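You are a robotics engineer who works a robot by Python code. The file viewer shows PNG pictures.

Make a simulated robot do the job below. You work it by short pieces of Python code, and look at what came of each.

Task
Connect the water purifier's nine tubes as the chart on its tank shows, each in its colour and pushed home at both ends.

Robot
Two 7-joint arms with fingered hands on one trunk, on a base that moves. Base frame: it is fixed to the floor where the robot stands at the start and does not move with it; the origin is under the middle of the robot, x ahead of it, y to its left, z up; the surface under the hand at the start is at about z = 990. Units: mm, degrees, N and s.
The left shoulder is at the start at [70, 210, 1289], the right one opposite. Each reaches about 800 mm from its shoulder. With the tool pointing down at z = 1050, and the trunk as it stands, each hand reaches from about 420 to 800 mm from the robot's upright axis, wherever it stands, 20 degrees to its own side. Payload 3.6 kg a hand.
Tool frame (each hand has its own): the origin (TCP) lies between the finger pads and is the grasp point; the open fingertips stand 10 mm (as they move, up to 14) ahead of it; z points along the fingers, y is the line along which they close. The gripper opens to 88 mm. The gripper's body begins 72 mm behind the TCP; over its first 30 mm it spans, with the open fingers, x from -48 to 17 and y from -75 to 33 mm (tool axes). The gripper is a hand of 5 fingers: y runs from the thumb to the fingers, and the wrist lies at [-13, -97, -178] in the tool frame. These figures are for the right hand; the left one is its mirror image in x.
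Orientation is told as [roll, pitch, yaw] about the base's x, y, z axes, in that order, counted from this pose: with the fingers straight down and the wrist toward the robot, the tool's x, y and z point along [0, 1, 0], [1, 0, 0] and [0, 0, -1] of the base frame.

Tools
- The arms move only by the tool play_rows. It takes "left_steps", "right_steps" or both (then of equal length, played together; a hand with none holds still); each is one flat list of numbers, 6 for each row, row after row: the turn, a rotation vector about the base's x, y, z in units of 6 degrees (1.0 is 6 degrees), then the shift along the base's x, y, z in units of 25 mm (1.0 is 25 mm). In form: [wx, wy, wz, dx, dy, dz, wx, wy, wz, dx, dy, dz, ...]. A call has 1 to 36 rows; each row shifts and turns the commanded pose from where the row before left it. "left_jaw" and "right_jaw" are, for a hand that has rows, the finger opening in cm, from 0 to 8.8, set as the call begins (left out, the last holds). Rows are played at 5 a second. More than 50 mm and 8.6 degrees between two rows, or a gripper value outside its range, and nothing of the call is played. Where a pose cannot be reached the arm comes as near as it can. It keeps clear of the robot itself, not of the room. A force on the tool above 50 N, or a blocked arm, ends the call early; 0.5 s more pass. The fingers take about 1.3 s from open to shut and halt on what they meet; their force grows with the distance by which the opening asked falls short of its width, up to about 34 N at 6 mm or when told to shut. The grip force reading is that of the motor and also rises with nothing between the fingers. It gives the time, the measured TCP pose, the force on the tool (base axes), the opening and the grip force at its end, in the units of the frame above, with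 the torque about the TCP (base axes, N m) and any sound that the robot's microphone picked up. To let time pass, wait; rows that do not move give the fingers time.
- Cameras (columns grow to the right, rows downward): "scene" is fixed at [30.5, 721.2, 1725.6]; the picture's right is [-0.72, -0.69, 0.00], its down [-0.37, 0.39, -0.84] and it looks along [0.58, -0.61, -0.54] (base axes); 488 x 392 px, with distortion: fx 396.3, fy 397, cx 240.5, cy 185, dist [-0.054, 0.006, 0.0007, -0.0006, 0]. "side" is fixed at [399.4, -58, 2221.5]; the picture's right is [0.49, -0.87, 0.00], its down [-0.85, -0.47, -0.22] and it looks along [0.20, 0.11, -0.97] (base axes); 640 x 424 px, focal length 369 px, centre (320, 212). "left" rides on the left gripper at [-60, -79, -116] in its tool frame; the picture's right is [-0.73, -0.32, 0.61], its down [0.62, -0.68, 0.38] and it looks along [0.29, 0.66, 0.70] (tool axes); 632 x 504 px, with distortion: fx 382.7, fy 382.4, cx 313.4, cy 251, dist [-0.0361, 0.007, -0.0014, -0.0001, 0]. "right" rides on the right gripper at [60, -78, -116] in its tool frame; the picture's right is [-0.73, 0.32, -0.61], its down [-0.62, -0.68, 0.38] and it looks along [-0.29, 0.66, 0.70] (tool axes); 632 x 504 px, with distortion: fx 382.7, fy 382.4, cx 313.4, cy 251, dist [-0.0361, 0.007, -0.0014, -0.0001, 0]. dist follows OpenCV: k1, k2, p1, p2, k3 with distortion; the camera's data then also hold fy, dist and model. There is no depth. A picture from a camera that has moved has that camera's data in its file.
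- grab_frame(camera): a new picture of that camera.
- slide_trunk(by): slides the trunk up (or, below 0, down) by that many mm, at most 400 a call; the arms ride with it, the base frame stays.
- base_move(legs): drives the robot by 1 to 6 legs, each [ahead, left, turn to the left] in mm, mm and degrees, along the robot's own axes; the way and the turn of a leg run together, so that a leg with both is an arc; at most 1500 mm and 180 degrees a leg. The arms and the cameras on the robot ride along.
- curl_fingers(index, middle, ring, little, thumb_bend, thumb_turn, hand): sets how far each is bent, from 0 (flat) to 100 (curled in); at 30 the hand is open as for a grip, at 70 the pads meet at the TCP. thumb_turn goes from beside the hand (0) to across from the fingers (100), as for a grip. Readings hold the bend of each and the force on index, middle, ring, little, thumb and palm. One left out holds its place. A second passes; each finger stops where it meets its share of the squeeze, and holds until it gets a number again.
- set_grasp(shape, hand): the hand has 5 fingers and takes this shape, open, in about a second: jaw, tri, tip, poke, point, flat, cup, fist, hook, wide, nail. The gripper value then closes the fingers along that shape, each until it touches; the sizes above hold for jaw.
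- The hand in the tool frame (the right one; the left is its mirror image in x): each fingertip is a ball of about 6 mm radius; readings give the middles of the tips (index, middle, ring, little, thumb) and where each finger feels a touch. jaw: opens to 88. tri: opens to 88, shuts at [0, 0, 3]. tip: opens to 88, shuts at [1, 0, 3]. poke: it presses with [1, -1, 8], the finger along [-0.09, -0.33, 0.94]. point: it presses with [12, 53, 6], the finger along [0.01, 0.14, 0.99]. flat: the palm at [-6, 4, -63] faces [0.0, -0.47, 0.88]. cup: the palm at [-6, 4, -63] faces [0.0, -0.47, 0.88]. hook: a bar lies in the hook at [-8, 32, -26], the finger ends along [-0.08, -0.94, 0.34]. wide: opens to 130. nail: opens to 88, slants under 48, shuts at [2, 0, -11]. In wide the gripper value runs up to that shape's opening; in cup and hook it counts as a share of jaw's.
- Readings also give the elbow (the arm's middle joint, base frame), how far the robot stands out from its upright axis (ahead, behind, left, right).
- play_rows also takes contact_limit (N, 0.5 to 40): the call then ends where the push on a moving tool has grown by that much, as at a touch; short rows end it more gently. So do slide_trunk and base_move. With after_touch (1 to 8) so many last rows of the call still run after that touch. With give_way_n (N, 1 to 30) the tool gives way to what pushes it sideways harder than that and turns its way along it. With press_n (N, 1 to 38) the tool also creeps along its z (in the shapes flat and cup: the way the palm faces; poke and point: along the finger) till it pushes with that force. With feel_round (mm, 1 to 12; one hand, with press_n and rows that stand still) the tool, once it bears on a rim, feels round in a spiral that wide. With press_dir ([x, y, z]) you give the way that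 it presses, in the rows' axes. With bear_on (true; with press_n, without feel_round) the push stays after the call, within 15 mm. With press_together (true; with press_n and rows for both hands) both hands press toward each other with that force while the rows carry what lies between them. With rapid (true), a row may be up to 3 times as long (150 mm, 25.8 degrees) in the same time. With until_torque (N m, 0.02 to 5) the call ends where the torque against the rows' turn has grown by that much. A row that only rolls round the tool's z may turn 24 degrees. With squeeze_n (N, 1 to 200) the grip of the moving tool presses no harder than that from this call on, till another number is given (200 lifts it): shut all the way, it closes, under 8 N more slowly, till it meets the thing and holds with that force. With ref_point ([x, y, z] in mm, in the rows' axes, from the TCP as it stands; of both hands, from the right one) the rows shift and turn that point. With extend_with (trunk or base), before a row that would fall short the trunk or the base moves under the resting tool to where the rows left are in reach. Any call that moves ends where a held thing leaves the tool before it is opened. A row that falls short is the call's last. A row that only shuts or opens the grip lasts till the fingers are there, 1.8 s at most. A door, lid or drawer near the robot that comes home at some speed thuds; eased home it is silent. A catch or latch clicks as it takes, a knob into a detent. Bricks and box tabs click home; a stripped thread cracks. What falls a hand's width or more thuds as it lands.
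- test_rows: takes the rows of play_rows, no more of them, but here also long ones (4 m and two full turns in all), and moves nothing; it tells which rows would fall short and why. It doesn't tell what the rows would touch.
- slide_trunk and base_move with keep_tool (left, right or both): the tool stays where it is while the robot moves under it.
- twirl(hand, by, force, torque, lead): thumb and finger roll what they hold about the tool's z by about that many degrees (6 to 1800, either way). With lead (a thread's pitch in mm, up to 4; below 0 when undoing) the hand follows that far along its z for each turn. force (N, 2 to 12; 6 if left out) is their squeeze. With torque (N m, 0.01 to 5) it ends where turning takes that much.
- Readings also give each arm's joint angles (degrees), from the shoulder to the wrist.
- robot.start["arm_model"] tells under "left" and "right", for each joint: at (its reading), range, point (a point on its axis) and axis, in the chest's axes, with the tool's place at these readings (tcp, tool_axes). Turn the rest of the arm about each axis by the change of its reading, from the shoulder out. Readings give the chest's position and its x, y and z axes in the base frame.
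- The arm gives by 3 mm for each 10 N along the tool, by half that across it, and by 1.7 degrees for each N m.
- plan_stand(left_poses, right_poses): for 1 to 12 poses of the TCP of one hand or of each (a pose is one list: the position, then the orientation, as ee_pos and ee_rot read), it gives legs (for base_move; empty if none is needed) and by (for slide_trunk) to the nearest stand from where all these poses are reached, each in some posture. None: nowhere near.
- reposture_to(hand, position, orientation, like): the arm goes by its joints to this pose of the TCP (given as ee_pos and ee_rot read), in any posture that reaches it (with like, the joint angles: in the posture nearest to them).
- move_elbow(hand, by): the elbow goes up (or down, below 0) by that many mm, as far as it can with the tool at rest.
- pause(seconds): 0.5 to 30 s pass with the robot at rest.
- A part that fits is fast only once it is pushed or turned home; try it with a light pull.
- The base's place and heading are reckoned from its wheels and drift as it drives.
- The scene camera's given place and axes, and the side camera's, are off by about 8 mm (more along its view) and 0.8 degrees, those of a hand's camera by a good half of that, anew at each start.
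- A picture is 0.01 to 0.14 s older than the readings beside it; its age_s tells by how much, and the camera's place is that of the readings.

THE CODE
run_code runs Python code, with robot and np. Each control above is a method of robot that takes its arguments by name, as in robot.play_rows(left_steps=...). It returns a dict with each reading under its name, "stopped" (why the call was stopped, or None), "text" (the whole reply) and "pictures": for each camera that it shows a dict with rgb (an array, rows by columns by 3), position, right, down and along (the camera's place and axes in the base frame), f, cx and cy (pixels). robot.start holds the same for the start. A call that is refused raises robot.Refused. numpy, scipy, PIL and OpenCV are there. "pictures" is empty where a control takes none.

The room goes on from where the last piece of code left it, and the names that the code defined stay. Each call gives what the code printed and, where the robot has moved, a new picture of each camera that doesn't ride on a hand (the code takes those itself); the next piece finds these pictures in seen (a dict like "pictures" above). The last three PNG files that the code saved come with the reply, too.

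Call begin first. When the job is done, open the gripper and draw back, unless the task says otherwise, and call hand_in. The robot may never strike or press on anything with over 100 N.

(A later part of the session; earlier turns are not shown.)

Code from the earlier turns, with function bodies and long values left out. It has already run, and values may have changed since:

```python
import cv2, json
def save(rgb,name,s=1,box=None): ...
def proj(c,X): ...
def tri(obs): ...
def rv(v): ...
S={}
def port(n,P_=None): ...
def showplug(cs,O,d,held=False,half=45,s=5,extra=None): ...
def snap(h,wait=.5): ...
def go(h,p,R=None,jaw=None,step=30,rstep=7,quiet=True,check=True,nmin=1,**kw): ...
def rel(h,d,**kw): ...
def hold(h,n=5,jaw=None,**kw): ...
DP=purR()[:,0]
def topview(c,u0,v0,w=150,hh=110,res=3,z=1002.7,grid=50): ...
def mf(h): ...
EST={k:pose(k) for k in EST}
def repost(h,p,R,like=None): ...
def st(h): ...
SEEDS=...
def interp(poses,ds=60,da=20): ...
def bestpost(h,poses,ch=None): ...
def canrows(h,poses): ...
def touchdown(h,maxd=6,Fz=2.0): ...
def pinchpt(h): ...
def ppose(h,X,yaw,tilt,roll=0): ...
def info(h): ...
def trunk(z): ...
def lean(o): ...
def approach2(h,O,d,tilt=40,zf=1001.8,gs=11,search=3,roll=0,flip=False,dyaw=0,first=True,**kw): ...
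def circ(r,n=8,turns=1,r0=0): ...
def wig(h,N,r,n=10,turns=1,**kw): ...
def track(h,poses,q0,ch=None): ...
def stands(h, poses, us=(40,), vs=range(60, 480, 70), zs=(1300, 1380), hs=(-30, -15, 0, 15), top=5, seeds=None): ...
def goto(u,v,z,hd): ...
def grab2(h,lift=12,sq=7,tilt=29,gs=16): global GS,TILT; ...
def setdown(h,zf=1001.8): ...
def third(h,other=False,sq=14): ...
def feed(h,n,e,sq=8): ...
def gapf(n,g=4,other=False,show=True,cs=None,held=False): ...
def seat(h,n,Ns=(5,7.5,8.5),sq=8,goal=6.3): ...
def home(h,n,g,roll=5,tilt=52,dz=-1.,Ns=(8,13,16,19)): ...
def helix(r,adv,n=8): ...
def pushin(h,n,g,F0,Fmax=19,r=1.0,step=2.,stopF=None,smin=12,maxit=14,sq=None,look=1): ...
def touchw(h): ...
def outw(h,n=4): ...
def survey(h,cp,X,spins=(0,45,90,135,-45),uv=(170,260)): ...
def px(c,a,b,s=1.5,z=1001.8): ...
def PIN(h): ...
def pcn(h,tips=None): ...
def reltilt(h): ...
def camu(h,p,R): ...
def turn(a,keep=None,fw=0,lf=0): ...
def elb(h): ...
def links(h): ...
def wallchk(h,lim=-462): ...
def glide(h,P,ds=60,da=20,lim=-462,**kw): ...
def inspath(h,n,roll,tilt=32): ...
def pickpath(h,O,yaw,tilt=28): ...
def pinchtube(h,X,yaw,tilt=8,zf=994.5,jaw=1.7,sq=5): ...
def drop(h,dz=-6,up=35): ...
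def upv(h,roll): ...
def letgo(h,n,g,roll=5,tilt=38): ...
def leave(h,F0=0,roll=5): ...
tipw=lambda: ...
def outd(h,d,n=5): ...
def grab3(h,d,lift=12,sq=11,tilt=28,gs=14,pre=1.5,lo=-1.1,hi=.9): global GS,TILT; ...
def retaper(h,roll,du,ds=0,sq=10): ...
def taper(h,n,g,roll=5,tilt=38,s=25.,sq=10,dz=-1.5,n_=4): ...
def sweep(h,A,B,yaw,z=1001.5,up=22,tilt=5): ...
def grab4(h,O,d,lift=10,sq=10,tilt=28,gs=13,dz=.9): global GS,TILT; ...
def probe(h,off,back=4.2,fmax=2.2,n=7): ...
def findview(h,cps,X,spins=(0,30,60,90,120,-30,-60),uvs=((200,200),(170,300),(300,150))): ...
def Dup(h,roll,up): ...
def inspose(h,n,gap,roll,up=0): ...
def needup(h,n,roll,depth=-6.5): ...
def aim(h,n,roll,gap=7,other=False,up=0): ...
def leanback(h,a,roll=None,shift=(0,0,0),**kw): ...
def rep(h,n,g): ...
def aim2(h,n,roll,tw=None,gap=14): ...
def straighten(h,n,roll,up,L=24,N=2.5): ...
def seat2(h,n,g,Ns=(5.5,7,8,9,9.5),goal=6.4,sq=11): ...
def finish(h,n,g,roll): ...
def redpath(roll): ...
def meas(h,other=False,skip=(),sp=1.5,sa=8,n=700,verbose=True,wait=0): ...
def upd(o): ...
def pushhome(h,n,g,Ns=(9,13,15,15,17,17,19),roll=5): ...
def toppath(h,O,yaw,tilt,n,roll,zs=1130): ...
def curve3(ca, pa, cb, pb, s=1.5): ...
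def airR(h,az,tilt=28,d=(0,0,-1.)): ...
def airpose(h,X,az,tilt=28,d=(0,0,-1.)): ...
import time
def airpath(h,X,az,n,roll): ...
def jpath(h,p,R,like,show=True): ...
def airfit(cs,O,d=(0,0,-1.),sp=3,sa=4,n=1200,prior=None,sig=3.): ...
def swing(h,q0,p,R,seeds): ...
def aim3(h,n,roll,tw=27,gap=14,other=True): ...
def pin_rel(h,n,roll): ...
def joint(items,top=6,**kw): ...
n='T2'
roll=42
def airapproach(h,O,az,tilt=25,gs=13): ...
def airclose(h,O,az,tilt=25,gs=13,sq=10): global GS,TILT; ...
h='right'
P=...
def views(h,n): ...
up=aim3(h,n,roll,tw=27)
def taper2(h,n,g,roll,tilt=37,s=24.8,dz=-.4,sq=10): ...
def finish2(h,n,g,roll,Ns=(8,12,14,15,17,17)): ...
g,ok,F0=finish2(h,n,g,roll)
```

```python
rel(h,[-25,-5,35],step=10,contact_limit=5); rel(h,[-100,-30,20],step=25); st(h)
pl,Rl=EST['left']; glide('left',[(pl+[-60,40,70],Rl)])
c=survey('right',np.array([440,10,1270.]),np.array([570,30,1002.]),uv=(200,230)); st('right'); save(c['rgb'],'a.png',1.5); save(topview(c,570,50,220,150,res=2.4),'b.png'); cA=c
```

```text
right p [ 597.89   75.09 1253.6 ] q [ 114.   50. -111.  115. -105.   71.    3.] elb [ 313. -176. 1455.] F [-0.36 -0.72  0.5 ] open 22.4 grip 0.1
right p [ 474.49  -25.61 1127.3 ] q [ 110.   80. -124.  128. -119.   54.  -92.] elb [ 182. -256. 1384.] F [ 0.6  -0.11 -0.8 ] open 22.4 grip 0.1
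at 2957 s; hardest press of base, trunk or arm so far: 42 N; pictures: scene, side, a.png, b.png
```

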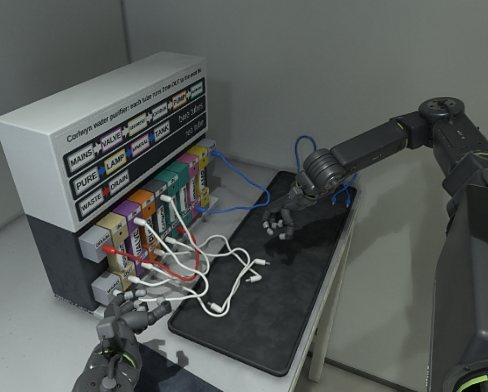

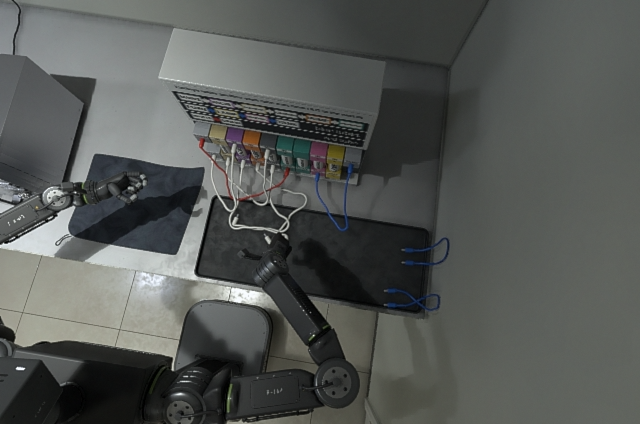

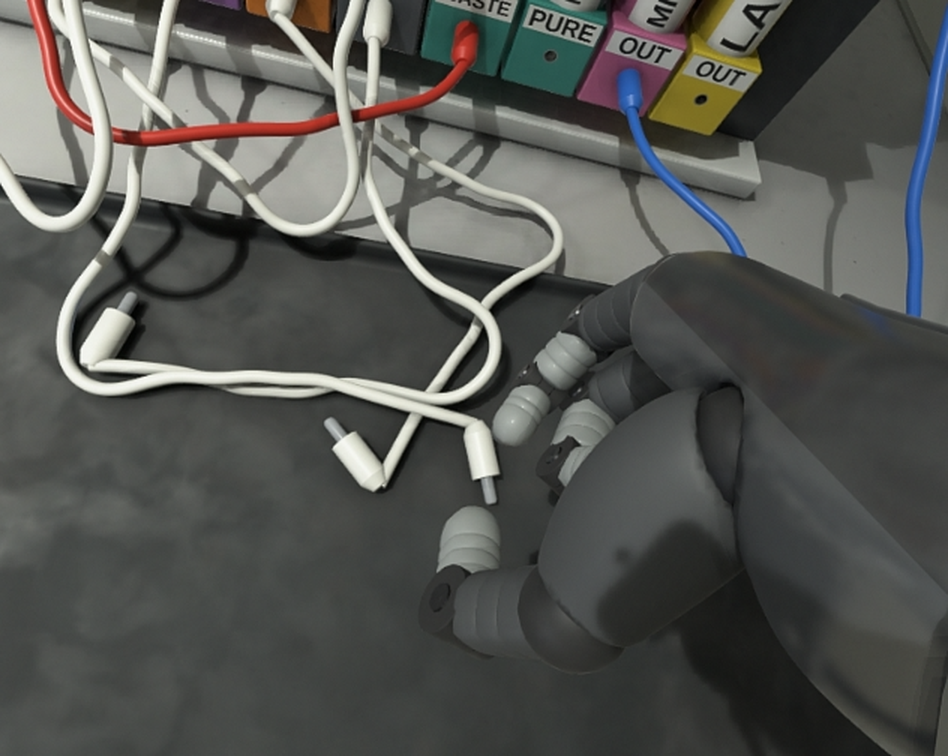

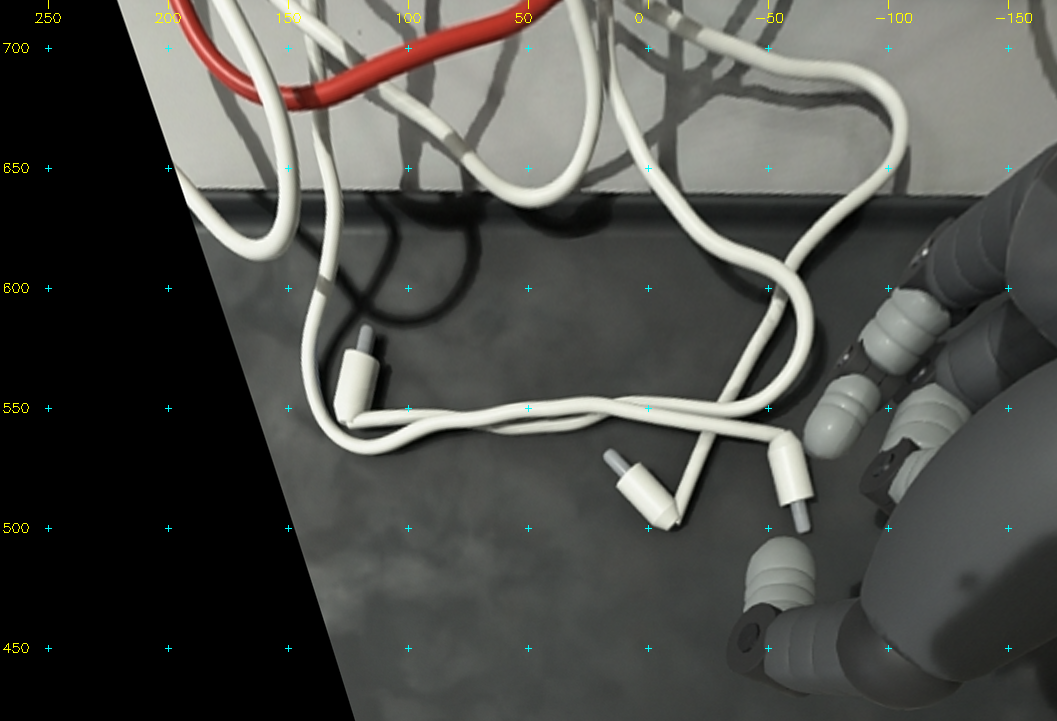

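```python
t0=time.time(); kw=dict(vs=range(250,540,70),zs=(1380,1470),hs=(-45,-30,-15,0,15))
for roll_ in (5,15):
    print('ins only',roll_,stands('right',interp(inspath('right','T1',roll_,27)),top=8,seeds=SEEDS,**kw))
Lp=[ppose('left',(545,78,1080),-90,8),ppose('left',(545,78,1003),-90,8),ppose('left',(520,160,1100),-100,8),ppose('left',(520,230,1190),-110,8)]
for az in (20,45,70):
    print(az,joint([('left',Lp),('right',airpath('right',(490,140,1110),az,'T1',8))],top=5,**kw))
print(time.time()-t0)
```

```text
ins only 5 [(13, 40, 530, 1470, 0), (11, 40, 530, 1470, 15), (10, 40, 460, 1470, 0), (10, 40, 460, 1380, -15), (9, 40, 530, 1380, 0), (8, 40, 390, 1470, 0), (7, 40, 460, 1380, 0), (7, 40, 320, 1470, 0)]
ins only 15 [(18, 40, 530, 1470, 0), (16, 40, 460, 1470, 0), (14, 40, 530, 1470, 15), (14, 40, 460, 1380, -15), (14, 40, 390, 1470, 0), (13, 40, 530, 1380, 0), (12, 40, 320, 1470, 0), (11, 40, 460, 1470, 15)]
20 [(6, (40, 250, 1470, 0), [9, 6]), (3, (40, 250, 1380, 0), [12, 3]), (-6, (40, 390, 1380, -15), [2, -6]), (-11, (40, 320, 1380, 0), [-11, 6]), (-34, (40, 390, 1470, -15), [-34, -21])]
45 [(6, (40, 250, 1470, 0), [9, 6]), (3, (40, 250, 1380, 0), [12, 3]), (-6, (40, 390, 1380, -15), [2, -6]), (-11, (40, 320, 1380, 0), [-11, 6]), (-34, (40, 390, 1470, -15), [-34, -21])]
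70 [(6, (40, 250, 1470, 0), [9, 6]), (3, (40, 250, 1380, 0), [12, 3]), (-11, (40, 320, 1380, 0), [-11, 5]), (-51, (40, 390, 1380, -15), [2, -51]), (-54, (40, 390, 1470, -15), [-34, -54])]
14.13953423500061
at 2957 s; hardest press of base, trunk or arm so far: 42 N; pictures: none, as the robot has not moved
```

```python
t0=time.time(); kw=dict(vs=range(180,620,70),zs=(1380,1480),hs=(0,15,30,45,60,75))
for n_ in ('T1','T3'):
  for roll_ in (8,18):
    print(n_,roll_,stands('right',interp(inspath('right',n_,roll_,29)),top=12,seeds=SEEDS,**kw))
for ch in [(40,530,1480,0),(40,460,1480,45),(40,390,1480,45)]:
    w,Q,E=bestpost('right',inspath('right','T1',12,29),(np.array(ch[:3],float),rv([0,0,ch[3]]))); print(ch,round(w),np.round(Q[[0,-2,-1]]),np.round(E[-1]))
print(time.time()-t0)
```

```text
T1 8 [(30, 40, 530, 1380, 45), (30, 40, 460, 1380, 60), (30, 40, 460, 1380, 45), (29, 40, 600, 1380, 30), (27, 40, 390, 1480, 60), (27, 40, 390, 1380, 75), (27, 40, 320, 1480, 75), (27, 40, 250, 1480, 75), (27, 40, 180, 1480, 75), (26, 40, 460, 1480, 45), (26, 40, 320, 1480, 60), (25, 40, 390, 1380, 60)]
T1 18 [(32, 40, 460, 1380, 45), (29, 40, 460, 1380, 60), (28, 40, 600, 1380, 30), (27, 40, 530, 1380, 30), (27, 40, 390, 1480, 60), (27, 40, 320, 1480, 60), (26, 40, 600, 1480, 0), (26, 40, 390, 1380, 75), (26, 40, 390, 1380, 60), (26, 40, 250, 1480, 75), (26, 40, 180, 1480, 75), (25, 40, 530, 1480, 30)]
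T3 8 [(31, 40, 390, 1380, 45), (29, 40, 600, 1480, 15), (29, 40, 460, 1380, 45), (29, 40, 390, 1380, 60), (28, 40, 530, 1380, 30), (28, 40, 250, 1480, 60), (27, 40, 180, 1480, 75), (26, 40, 460, 1380, 30), (26, 40, 320, 1380, 75), (26, 40, 320, 1380, 60), (25, 40, 320, 1480, 60), (25, 40, 250, 1480, 75)]
T3 18 [(34, 40, 600, 1480, 15), (31, 40, 390, 1380, 45), (30, 40, 460, 1380, 30), (28, 40, 600, 1480, 60), (28, 40, 530, 1480, 0), (28, 40, 530, 1380, 30), (28, 40, 320, 1480, 45), (28, 40, 320, 1380, 60), (28, 40, 320, 1380, 45), (27, 40, 530, 1480, 15), (27, 40, 250, 1480, 60), (27, 40, 180, 1480, 75)]
(40, 530, 1480, 0) 18 [[  92.   42. -120.   75. -121.   63.  -27.]
 [  87.   32. -116.   54. -115.   59.  -38.]
 [  87.   36. -117.   63. -127.   57.  -22.]] [ 370.  159. 1455.]
(40, 460, 1480, 45) 27 [[ 71.   8. 103. 108. -52. -54.  25.]
 [ 75.  13. 104.  95. -62. -47.  32.]
 [ 74.  11. 107. 100. -47. -43.  26.]] [ 496.  500. 1393.]
(40, 390, 1480, 45) 18 [[ 69.  -5.  98. 112. -57. -54.  37.]
 [ 73.   2. 100.  99. -66. -48.  43.]
 [ 73.  -1. 103. 104. -53. -41.  38.]] [ 459.  480. 1385.]
6.904726028442383
at 2957 s; hardest press of base, trunk or arm so far: 42 N; pictures: none, as the robot has not moved
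```

```python
az=60
rel('right',[0,-40,90],step=25)
pR=airpose('right',(560,-100,1240),az); qR=jpath('right',*pR,[80,65,-95,100,-30,65,15])
if qR[1]<84: repost('right',*pR,like=qR)
h='left'; hold(h,3,jaw=1.8,squeeze_n=20)
P=[ppose(h,(510,250,1200),-90,8),ppose(h,(520,110,1120),-90,8),ppose(h,(540,80,1035),-90,8)]; print(canrows(h,P+[ppose(h,(545,78,1003),-90,8)]))
```

```text
margin [-290.] [ 137.   58. -146.   79.    8.   80.  -14.]
  tcp [ 474.  -64. 1218.] wrist [ 396. -108. 1400.] elbow [ 148. -263. 1382.]
  tcp [ 471.  -40. 1216.] wrist [ 428. -119. 1398.] elbow [ 171. -259. 1395.]
  tcp [ 476.  -20. 1230.] wrist [ 457. -132. 1399.] elbow [ 191. -253. 1410.]
  tcp [ 490.   -7. 1255.] wrist [ 483. -145. 1403.] elbow [ 209. -244. 1427.]
  tcp [ 513.   -1. 1288.] wrist [ 506. -161. 1413.] elbow [ 225. -234. 1446.]
  tcp [ 540.   -1. 1331.] wrist [ 525. -178. 1429.] elbow [ 238. -222. 1465.]
  tcp [ 569.   -8. 1383.] wrist [ 538. -195. 1453.] elbow [ 248. -209. 1485.]
Traceback (most recent call last):
  File "code376", line 4, in <module>
    if qR[1]<84: repost('right',*pR,like=qR)
                 ~~~~~~^^^^^^^^^^^^^^^^^^^^^
  File "code49", line 15, in repost
    o=upd(robot.reposture_to(**a)); EST[h]=pose(h); st(h); return o
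          ~~~~~~~~~~~~~~~~~~^^^^^
Refused: it found no way there; nothing moved
at 2958 s; hardest press of base, trunk or arm so far: 42 N; pictures: scene, side
```

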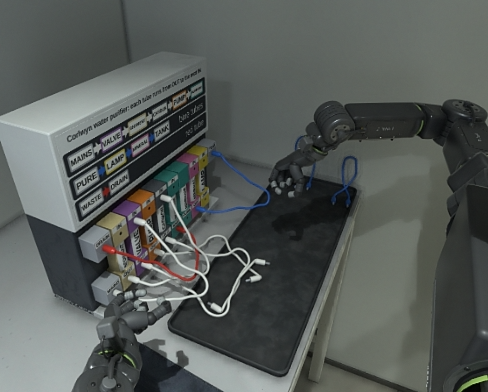

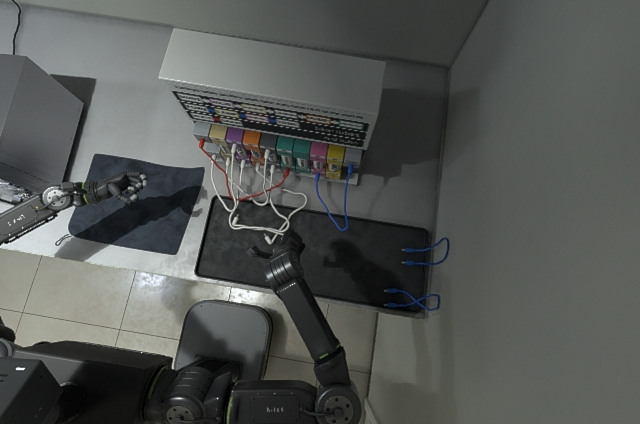

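```python
rel('right',[0,-30,20],step=25)
h='left'; hold(h,3,jaw=1.8,squeeze_n=20)
P=[ppose(h,(500,260,1200),-90,8),ppose(h,(500,110,1120),-90,8),ppose(h,(538,80,1035),-90,8)]; ok,t=canrows(h,P+[ppose(h,(545,78,1003),-90,8)]); print(ok,t); st(h)
if ok:
    glide(h,P); cC=snap(h); st(h); save(cC['rgb'],'a.png',1.5); save(topview(cC,545,50,100,50,res=5,z=1001,grid=25),'b.png'); save(topview(cA,545,50,100,50,res=5,z=1001,grid=25),'c.png')
```

```text
True every row is in reach
left p [ 559.67  319.22 1250.6 ] q [  69.   58.  -79.  105.  -41.   22. -145.] elb [ 285.  706. 1314.] F [-0.16 -0.15  1.1 ] open 17.4 grip 0.0
left p [ 539.71   82.25 1024.1 ] q [  78.   -8. -110.   76. -138.   66.  -74.] elb [ 398.  393. 1305.] F [-0.06  0.13 -0.7 ] open 17.4 grip 0.0
at 2972 s; hardest press of base, trunk or arm so far: 42 N; pictures: scene, side, a.png, b.png, c.png
```

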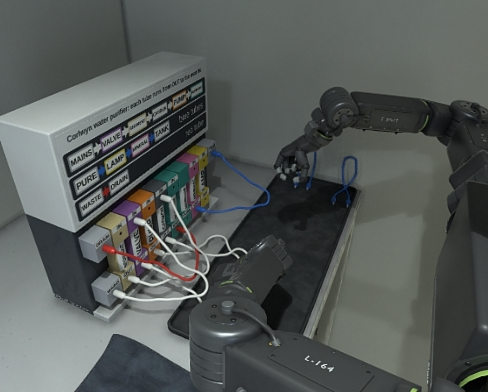

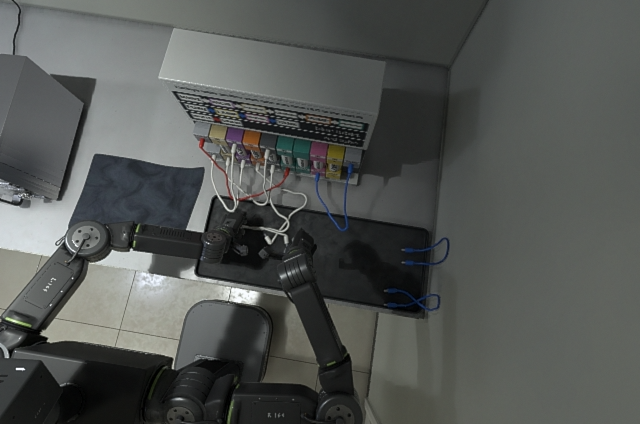

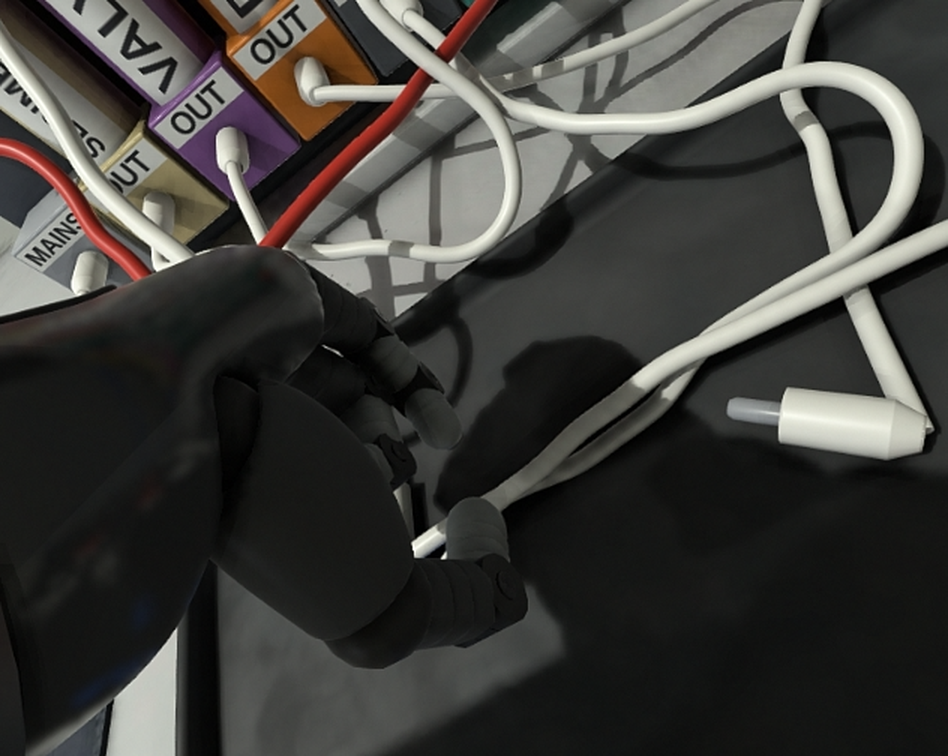

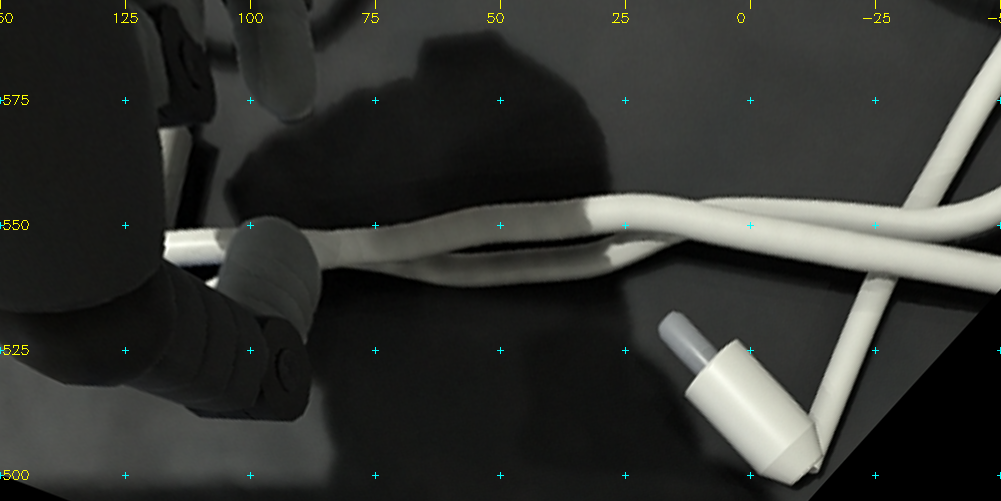

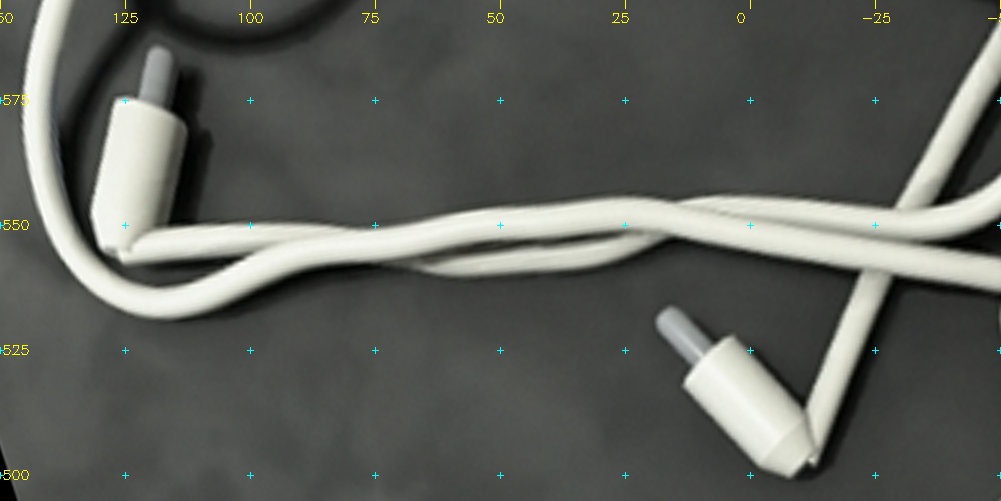

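```python
p,R=ppose(h,(544.5,70,1003),-84,8); go(h,p+[0,0,14],R,step=6); go(h,p+[0,0,1],R,step=3,contact_limit=3); touchdown(h,Fz=2.5); snap(h,0); z0=pinchpt(h)[2]; print(pinchpt(h))
rel(h,[0,0,max(1.,1003.8-z0)],step=1); hold(h,8,jaw=0,squeeze_n=5); info(h); c1=snap(h); print(pinchpt(h),S[h+'_opening'])
rel(h,[0,0,14],step=4); c2=snap(h); info(h)
save(np.hstack([c1['rgb'][150:440,230:632],c2['rgb'][150:440,230:632]]),'a.png',1.6)
```

```text
touch 1.7 [0.9, 0.0, 0.1, 0.1, 0.3, 0.0] [[-1.3, 13.2, -4.8], None, None, None, None] z 999.2
[ 544.05   68.99 1000.08]
   bend [75.0, 99.0] [50.0, 100.0] I [-2.8, 5.2, -8.8] M [8.5, -1.8, -46.2] T [-1.7, -10.7, -11.0] ff [0.0, 0.1, 0.0] touch []
[ 543.69   68.28 1003.45] 0.1
   bend [75.0, 99.0] [50.0, 100.0] I [-2.8, 5.2, -8.8] M [8.5, -1.8, -46.2] T [-1.7, -10.7, -11.0] ff [0.0, 0.0, 0.1] touch []
at 2988 s; hardest press of base, trunk or arm so far: 42 N; pictures: scene, side, a.png
```

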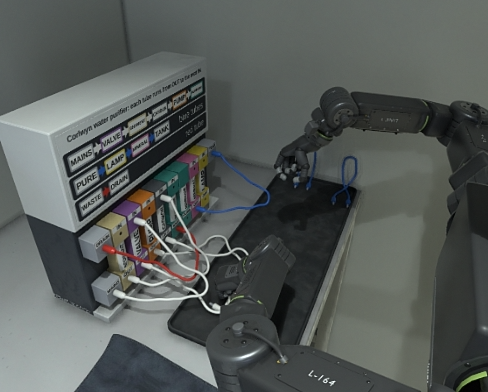

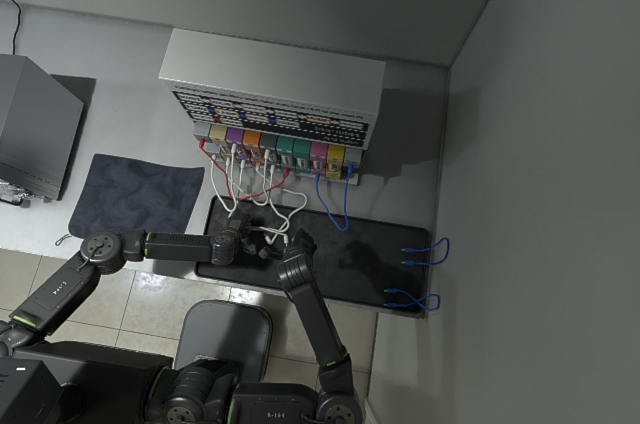

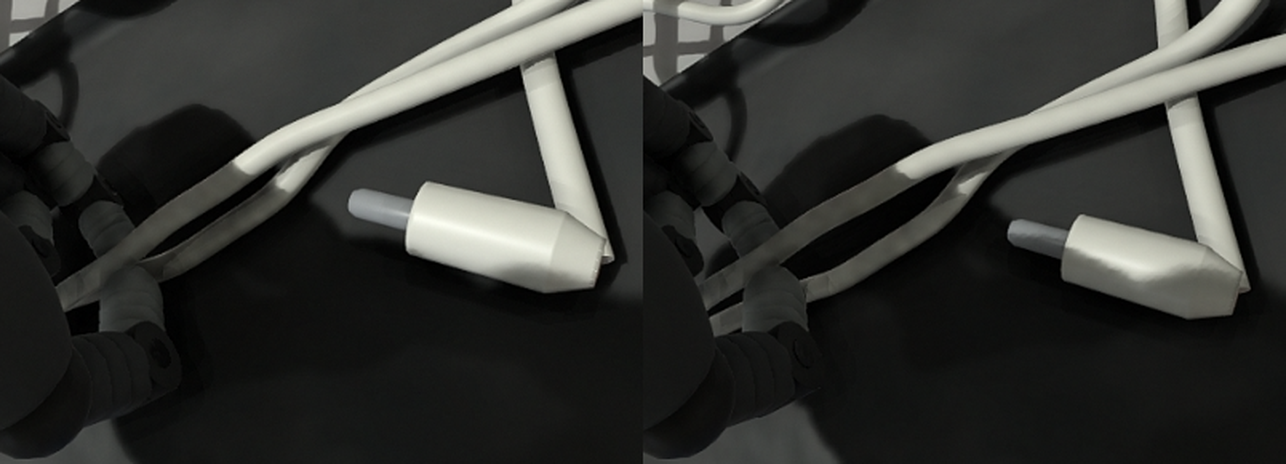

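```python
a=[]
for X,yaw in [((525,70,1060),-88),((500,90,1110),-95),((485,150,1150),-100)]:
    go(h,*ppose(h,X,yaw,8),step=9,rstep=3); c2=snap(h); a.append(c2['rgb'])
save(np.hstack(a),'a.png',.8); upd(robot.pause(seconds=1)); cl=snap('left',0); cr=snap('right',0); save(cr['rgb'],'c.png',1.3); st(h)
```

```text
left p [ 485.8   150.21 1140.6 ] q [  98.    9. -108.  111. -129.   70.  -73.] elb [ 414.  484. 1405.] F [ 2.11 -0.64 -1.1 ] open 0.0 grip 4.8
at 2998 s; hardest press of base, trunk or arm so far: 42 N; pictures: scene, side, a.png, c.png
```

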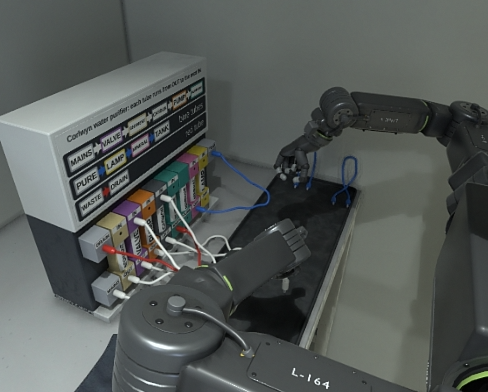

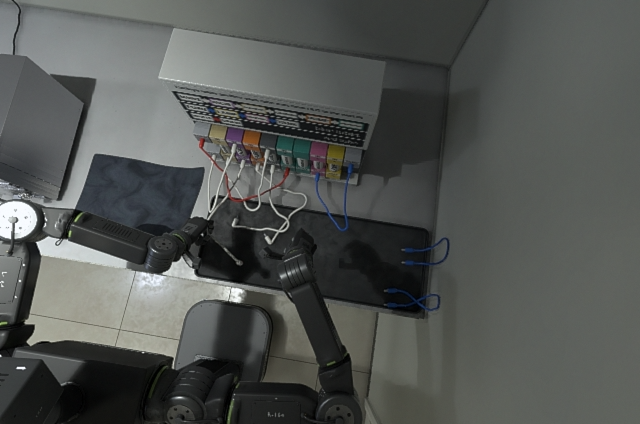

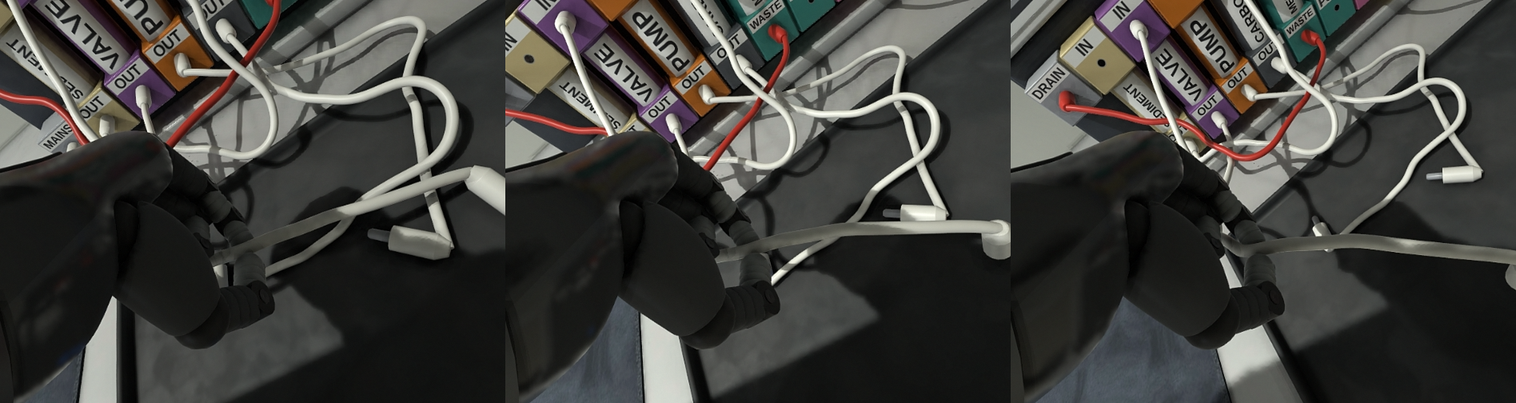

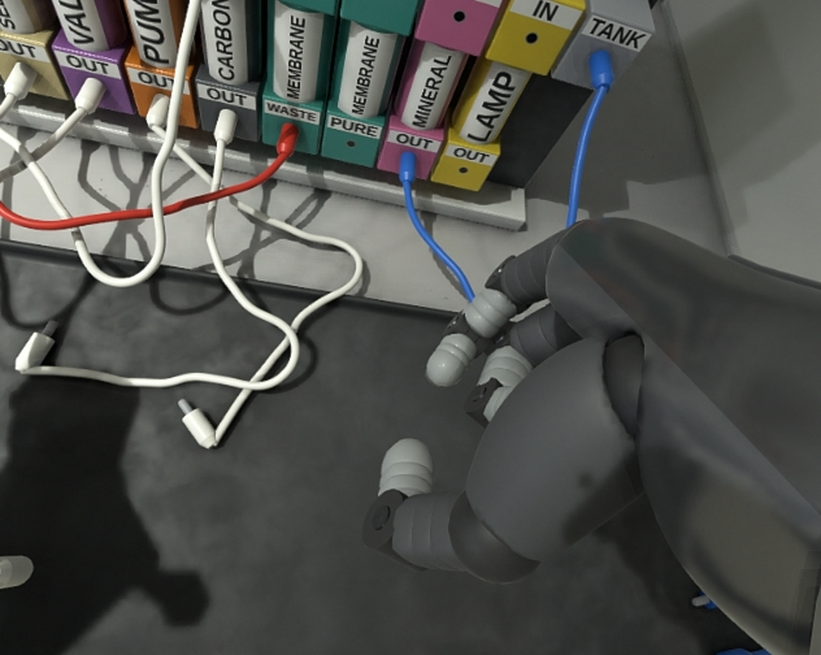

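```python
go(h,*ppose(h,(522,195,1160),-85,8),step=8,rstep=3); hold(h,3); print(mf(h)); cl=snap('left'); az=52
pR=airpose('right',(470,-40,1200),40); qR=jpath('right',*pR,[80,75,-95,100,-30,65,15])
save(cl['rgb'],'a.png',1.5)
```

```text
[ 0.65 -0.65 -0.66]
margin [22.] [ 74.  88. -89. 106. -22.  59.  14.]
  tcp [ 474.  -97. 1238.] wrist [ 396. -141. 1420.] elbow [ 136. -268. 1377.]
  tcp [ 468.  -67. 1227.] wrist [ 405. -151. 1401.] elbow [ 138. -268. 1376.]
  tcp [ 467.  -47. 1223.] wrist [ 413. -162. 1381.] elbow [ 140. -267. 1375.]
  tcp [ 471.  -35. 1219.] wrist [ 419. -172. 1360.] elbow [ 142. -267. 1373.]
  tcp [ 475.  -31. 1214.] wrist [ 422. -183. 1338.] elbow [ 144. -267. 1370.]
  tcp [ 477.  -32. 1205.] wrist [ 424. -194. 1315.] elbow [ 146. -267. 1367.]
  tcp [ 478.  -33. 1197.] wrist [ 424. -205. 1292.] elbow [ 147. -266. 1364.]
at 3002 s; hardest press of base, trunk or arm so far: 42 N; pictures: scene, side, a.png
```

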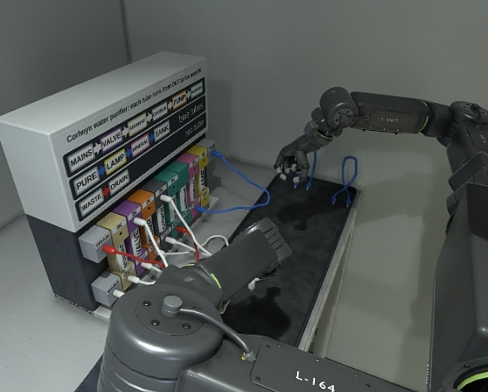

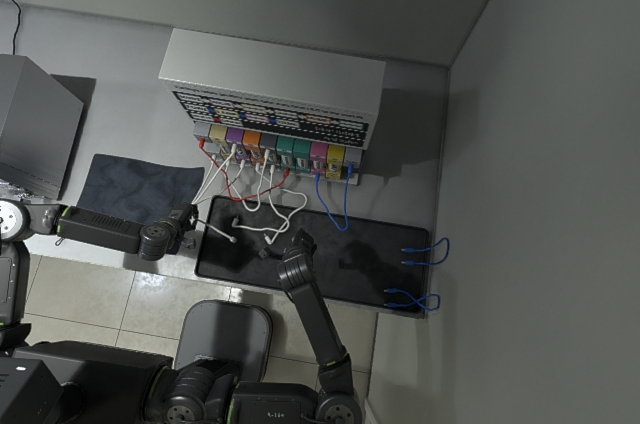

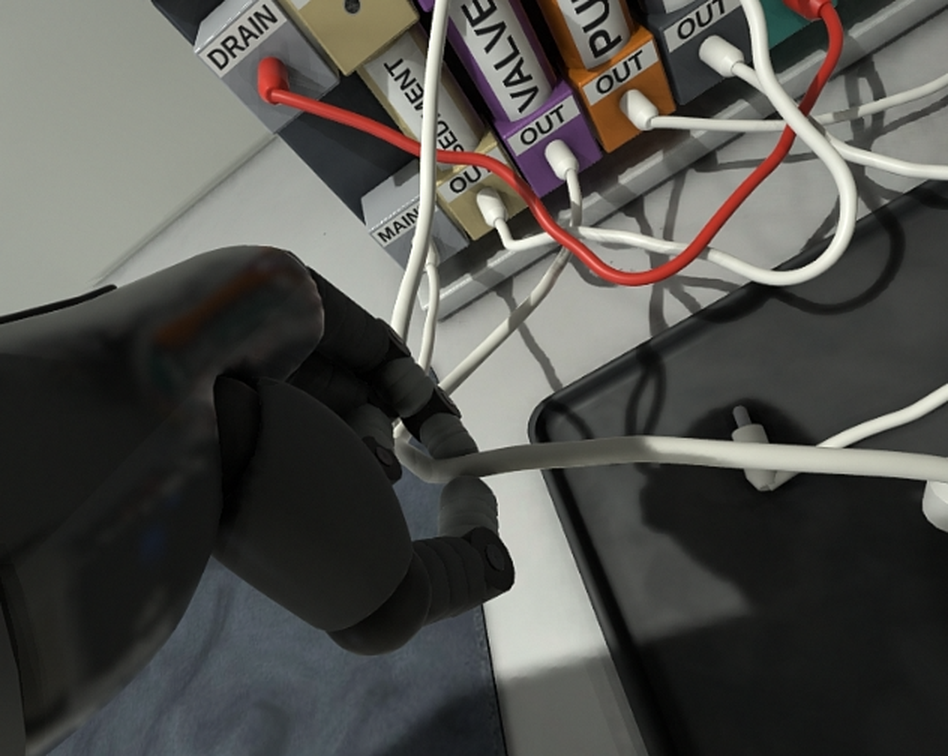

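```python
go(h,*ppose(h,(525,205,1160),-103,14),step=8,rstep=3)
pR=airpose('right',(495,-35,1200),42); qR=jpath('right',*pR,[80,75,-95,100,-30,65,15],show=False); print(np.round(qR)); repost('right',*pR,like=qR)
upd(robot.pause(seconds=1.5)); cl=snap('left',0); cr=snap('right',0); save(cl['rgb'],'a.png',1.5); save(cr['rgb'],'b.png',1.5)
```

```text
[ 77.  83. -90. 100. -23.  62.  15.]
right p [ 502.77  -28.47 1197.3 ] q [ 82.  83. -95. 100. -22.  62.  14.] elb [ 175. -260. 1362.] F [ 0.22  0.03 -0.1 ] open 22.3 grip 0.0
at 3009 s; hardest press of base, trunk or arm so far: 42 N; pictures: scene, side, a.png, b.png
```

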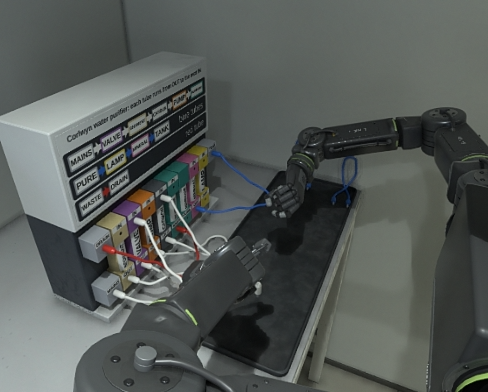

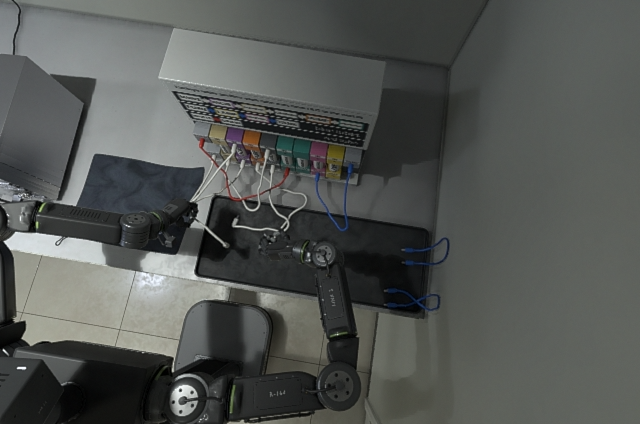

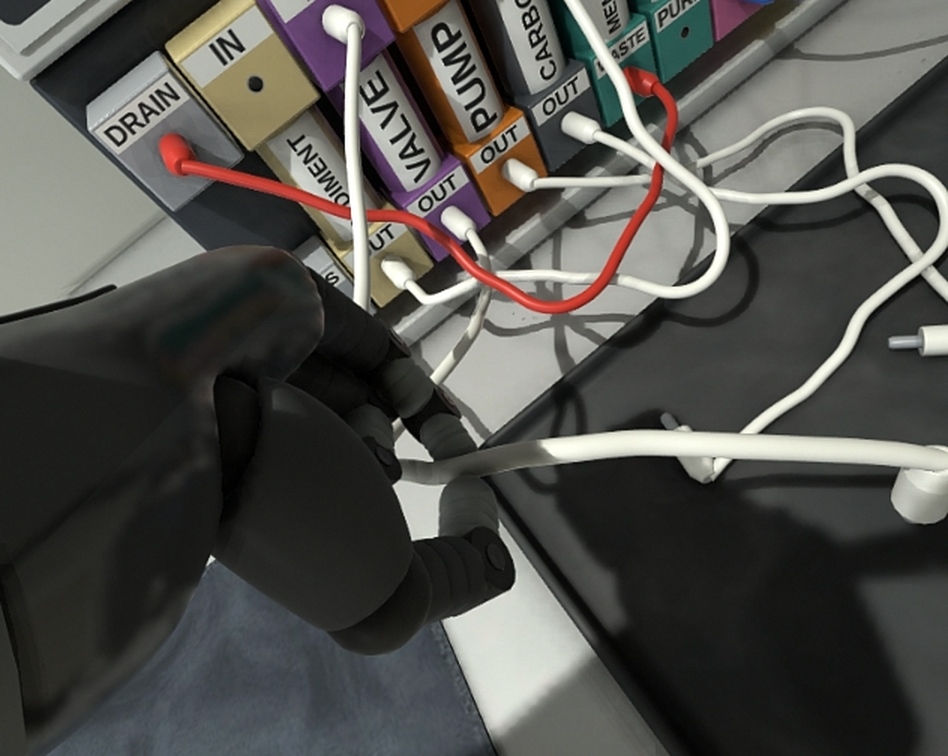

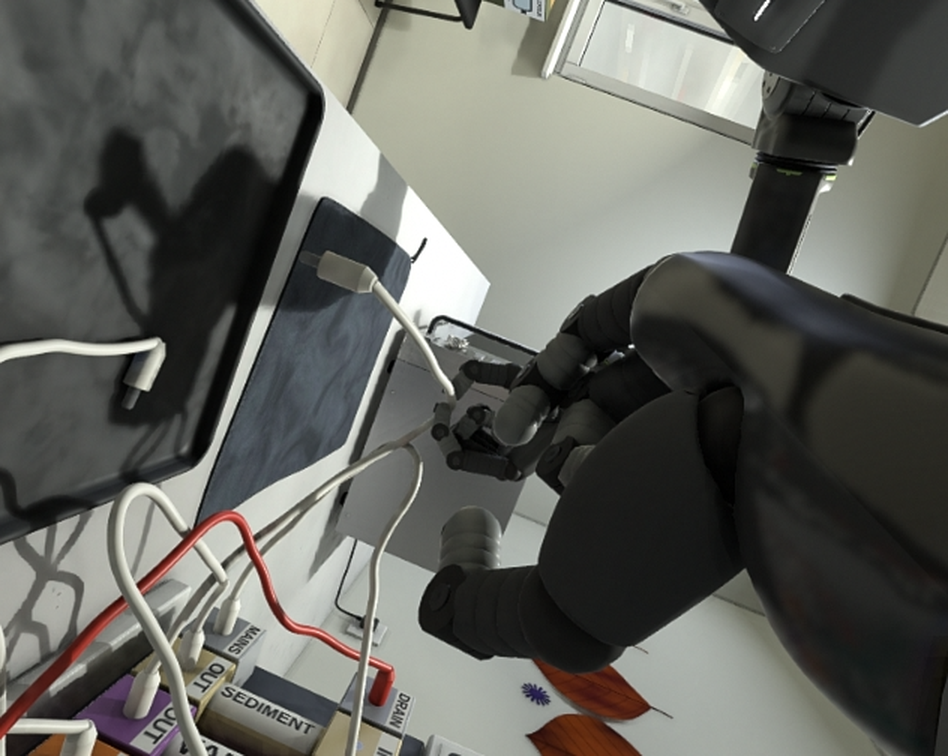

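```python
T_,res=tri([(cl,np.array([937,460])/1.5),(cr,np.array([376,283])/1.5)]); print(T_,res,pinchpt('left'))
O,d,sb=airfit([cl,cr],T_+[0,0,-28],sig=6); save(showplug([cl,cr],O,d),'b.png',.7)
h='right'; az=50; O,d,im=airapproach(h,O,az); save(im,'a.png',.7)
```

```text
[ 465.68  111.19 1113.88] [array([-1. , -0.7]), array([ 0.1, -0.5])] [ 525.31  203.96 1159.33]
  air plug [ 466.6  111.  1084.3] [-0.01 -0.05 -1.  ] score 1.57
go right err [-3.3   1.86 -1.8 ] rot [ 0.13  0.15 -0.33] q [  69.   84. -101.  117.  -21.   48.   -3.]
  air plug [ 466.2  109.9 1085.5] [ 0.01  0.06 -1.  ] score 1.34
  air plug [ 466.2  109.  1082.8] [-0.    0.03 -1.  ] score 1.28
right p [ 459.98   99.54 1098.1 ] q [  68.   71. -100.  110.  -20.   42.   -1.] elb [ 224. -238. 1321.] F [ 0.42 -0.89 -0.2 ] open 24.0 grip 0.1
at 3017 s; hardest press of base, trunk or arm so far: 42 N; pictures: scene, side, b.png, a.png
```

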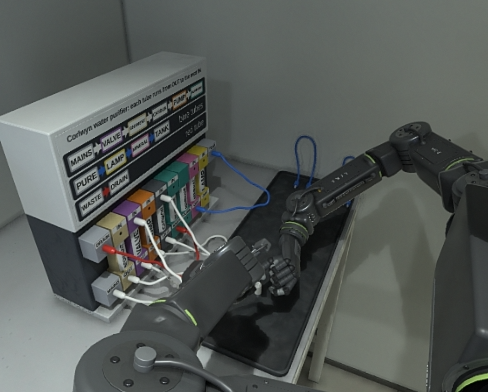

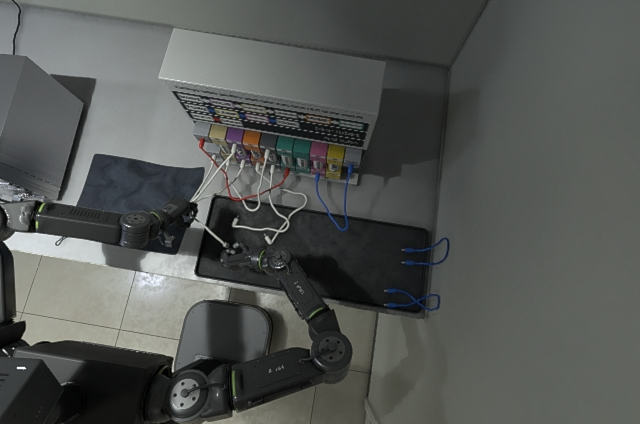

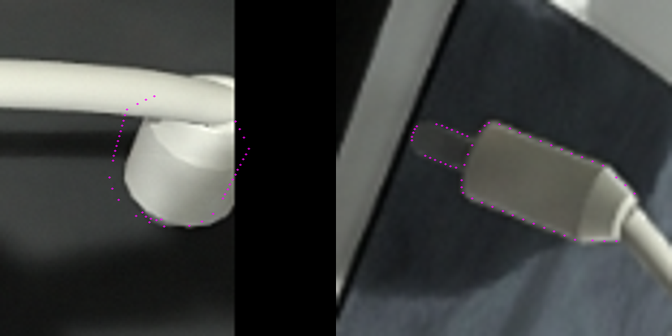

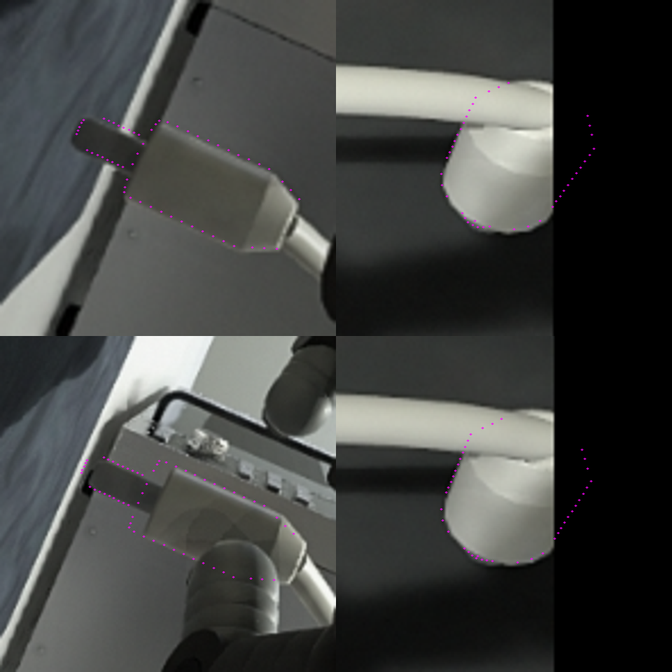

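```python
ims=[]; im=airclose(h,np.array([466.3,109.8,1085.5]),az); save(im,'a.png',.7)
```

```text
air plug [ 467.3  109.5 1085.3] [-0.02 -0.04 -1.  ] score 1.37
  air plug [ 467.7  109.7 1085.5] [-0.03 -0.05 -1.  ] score 1.31
   off along/side/up [ 1.2 -0.9  0.8]
   bend [71.0, 93.0] [50.0, 100.0] I [1.9, 16.1, -10.4] M [-8.5, -3.5, -39.8] T [2.1, -16.6, -10.7] ff [0.0, 0.1, 0.0] touch []
  air plug [ 469.   109.6 1084.9] [-0.   -0.03 -1.  ] score 1.32
   off along/side/up [ 0.4 -1.  -0.3]
   bend [71.0, 93.0] [50.0, 100.0] I [1.9, 16.1, -10.4] M [-8.5, -3.5, -39.8] T [2.1, -16.6, -10.7] ff [0.0, 0.0, 0.1] touch []
   bend [74.0, 100.0] [50.0, 100.0] I [3.1, 8.8, -10.3] M [-7.4, -2.8, -49.4] T [2.0, -12.5, -11.3] ff [8.3, 0.1, 8.3] touch [[2.8, 5.4, -10.9], [3.0, -7.7, -12.0]]
   op 8.6 out -1.2582220710099696
  t3027 tip [ 467.7  106.  1072. ] yp [-127.8  -87.9] tilt 22.8 side 0.1 s 13.7 out -1.9 sc 1.76 ff 8.3 0.0 8.4 op 8.6
at 3027 s; hardest press of base, trunk or arm so far: 42 N; pictures: scene, side, a.png
```

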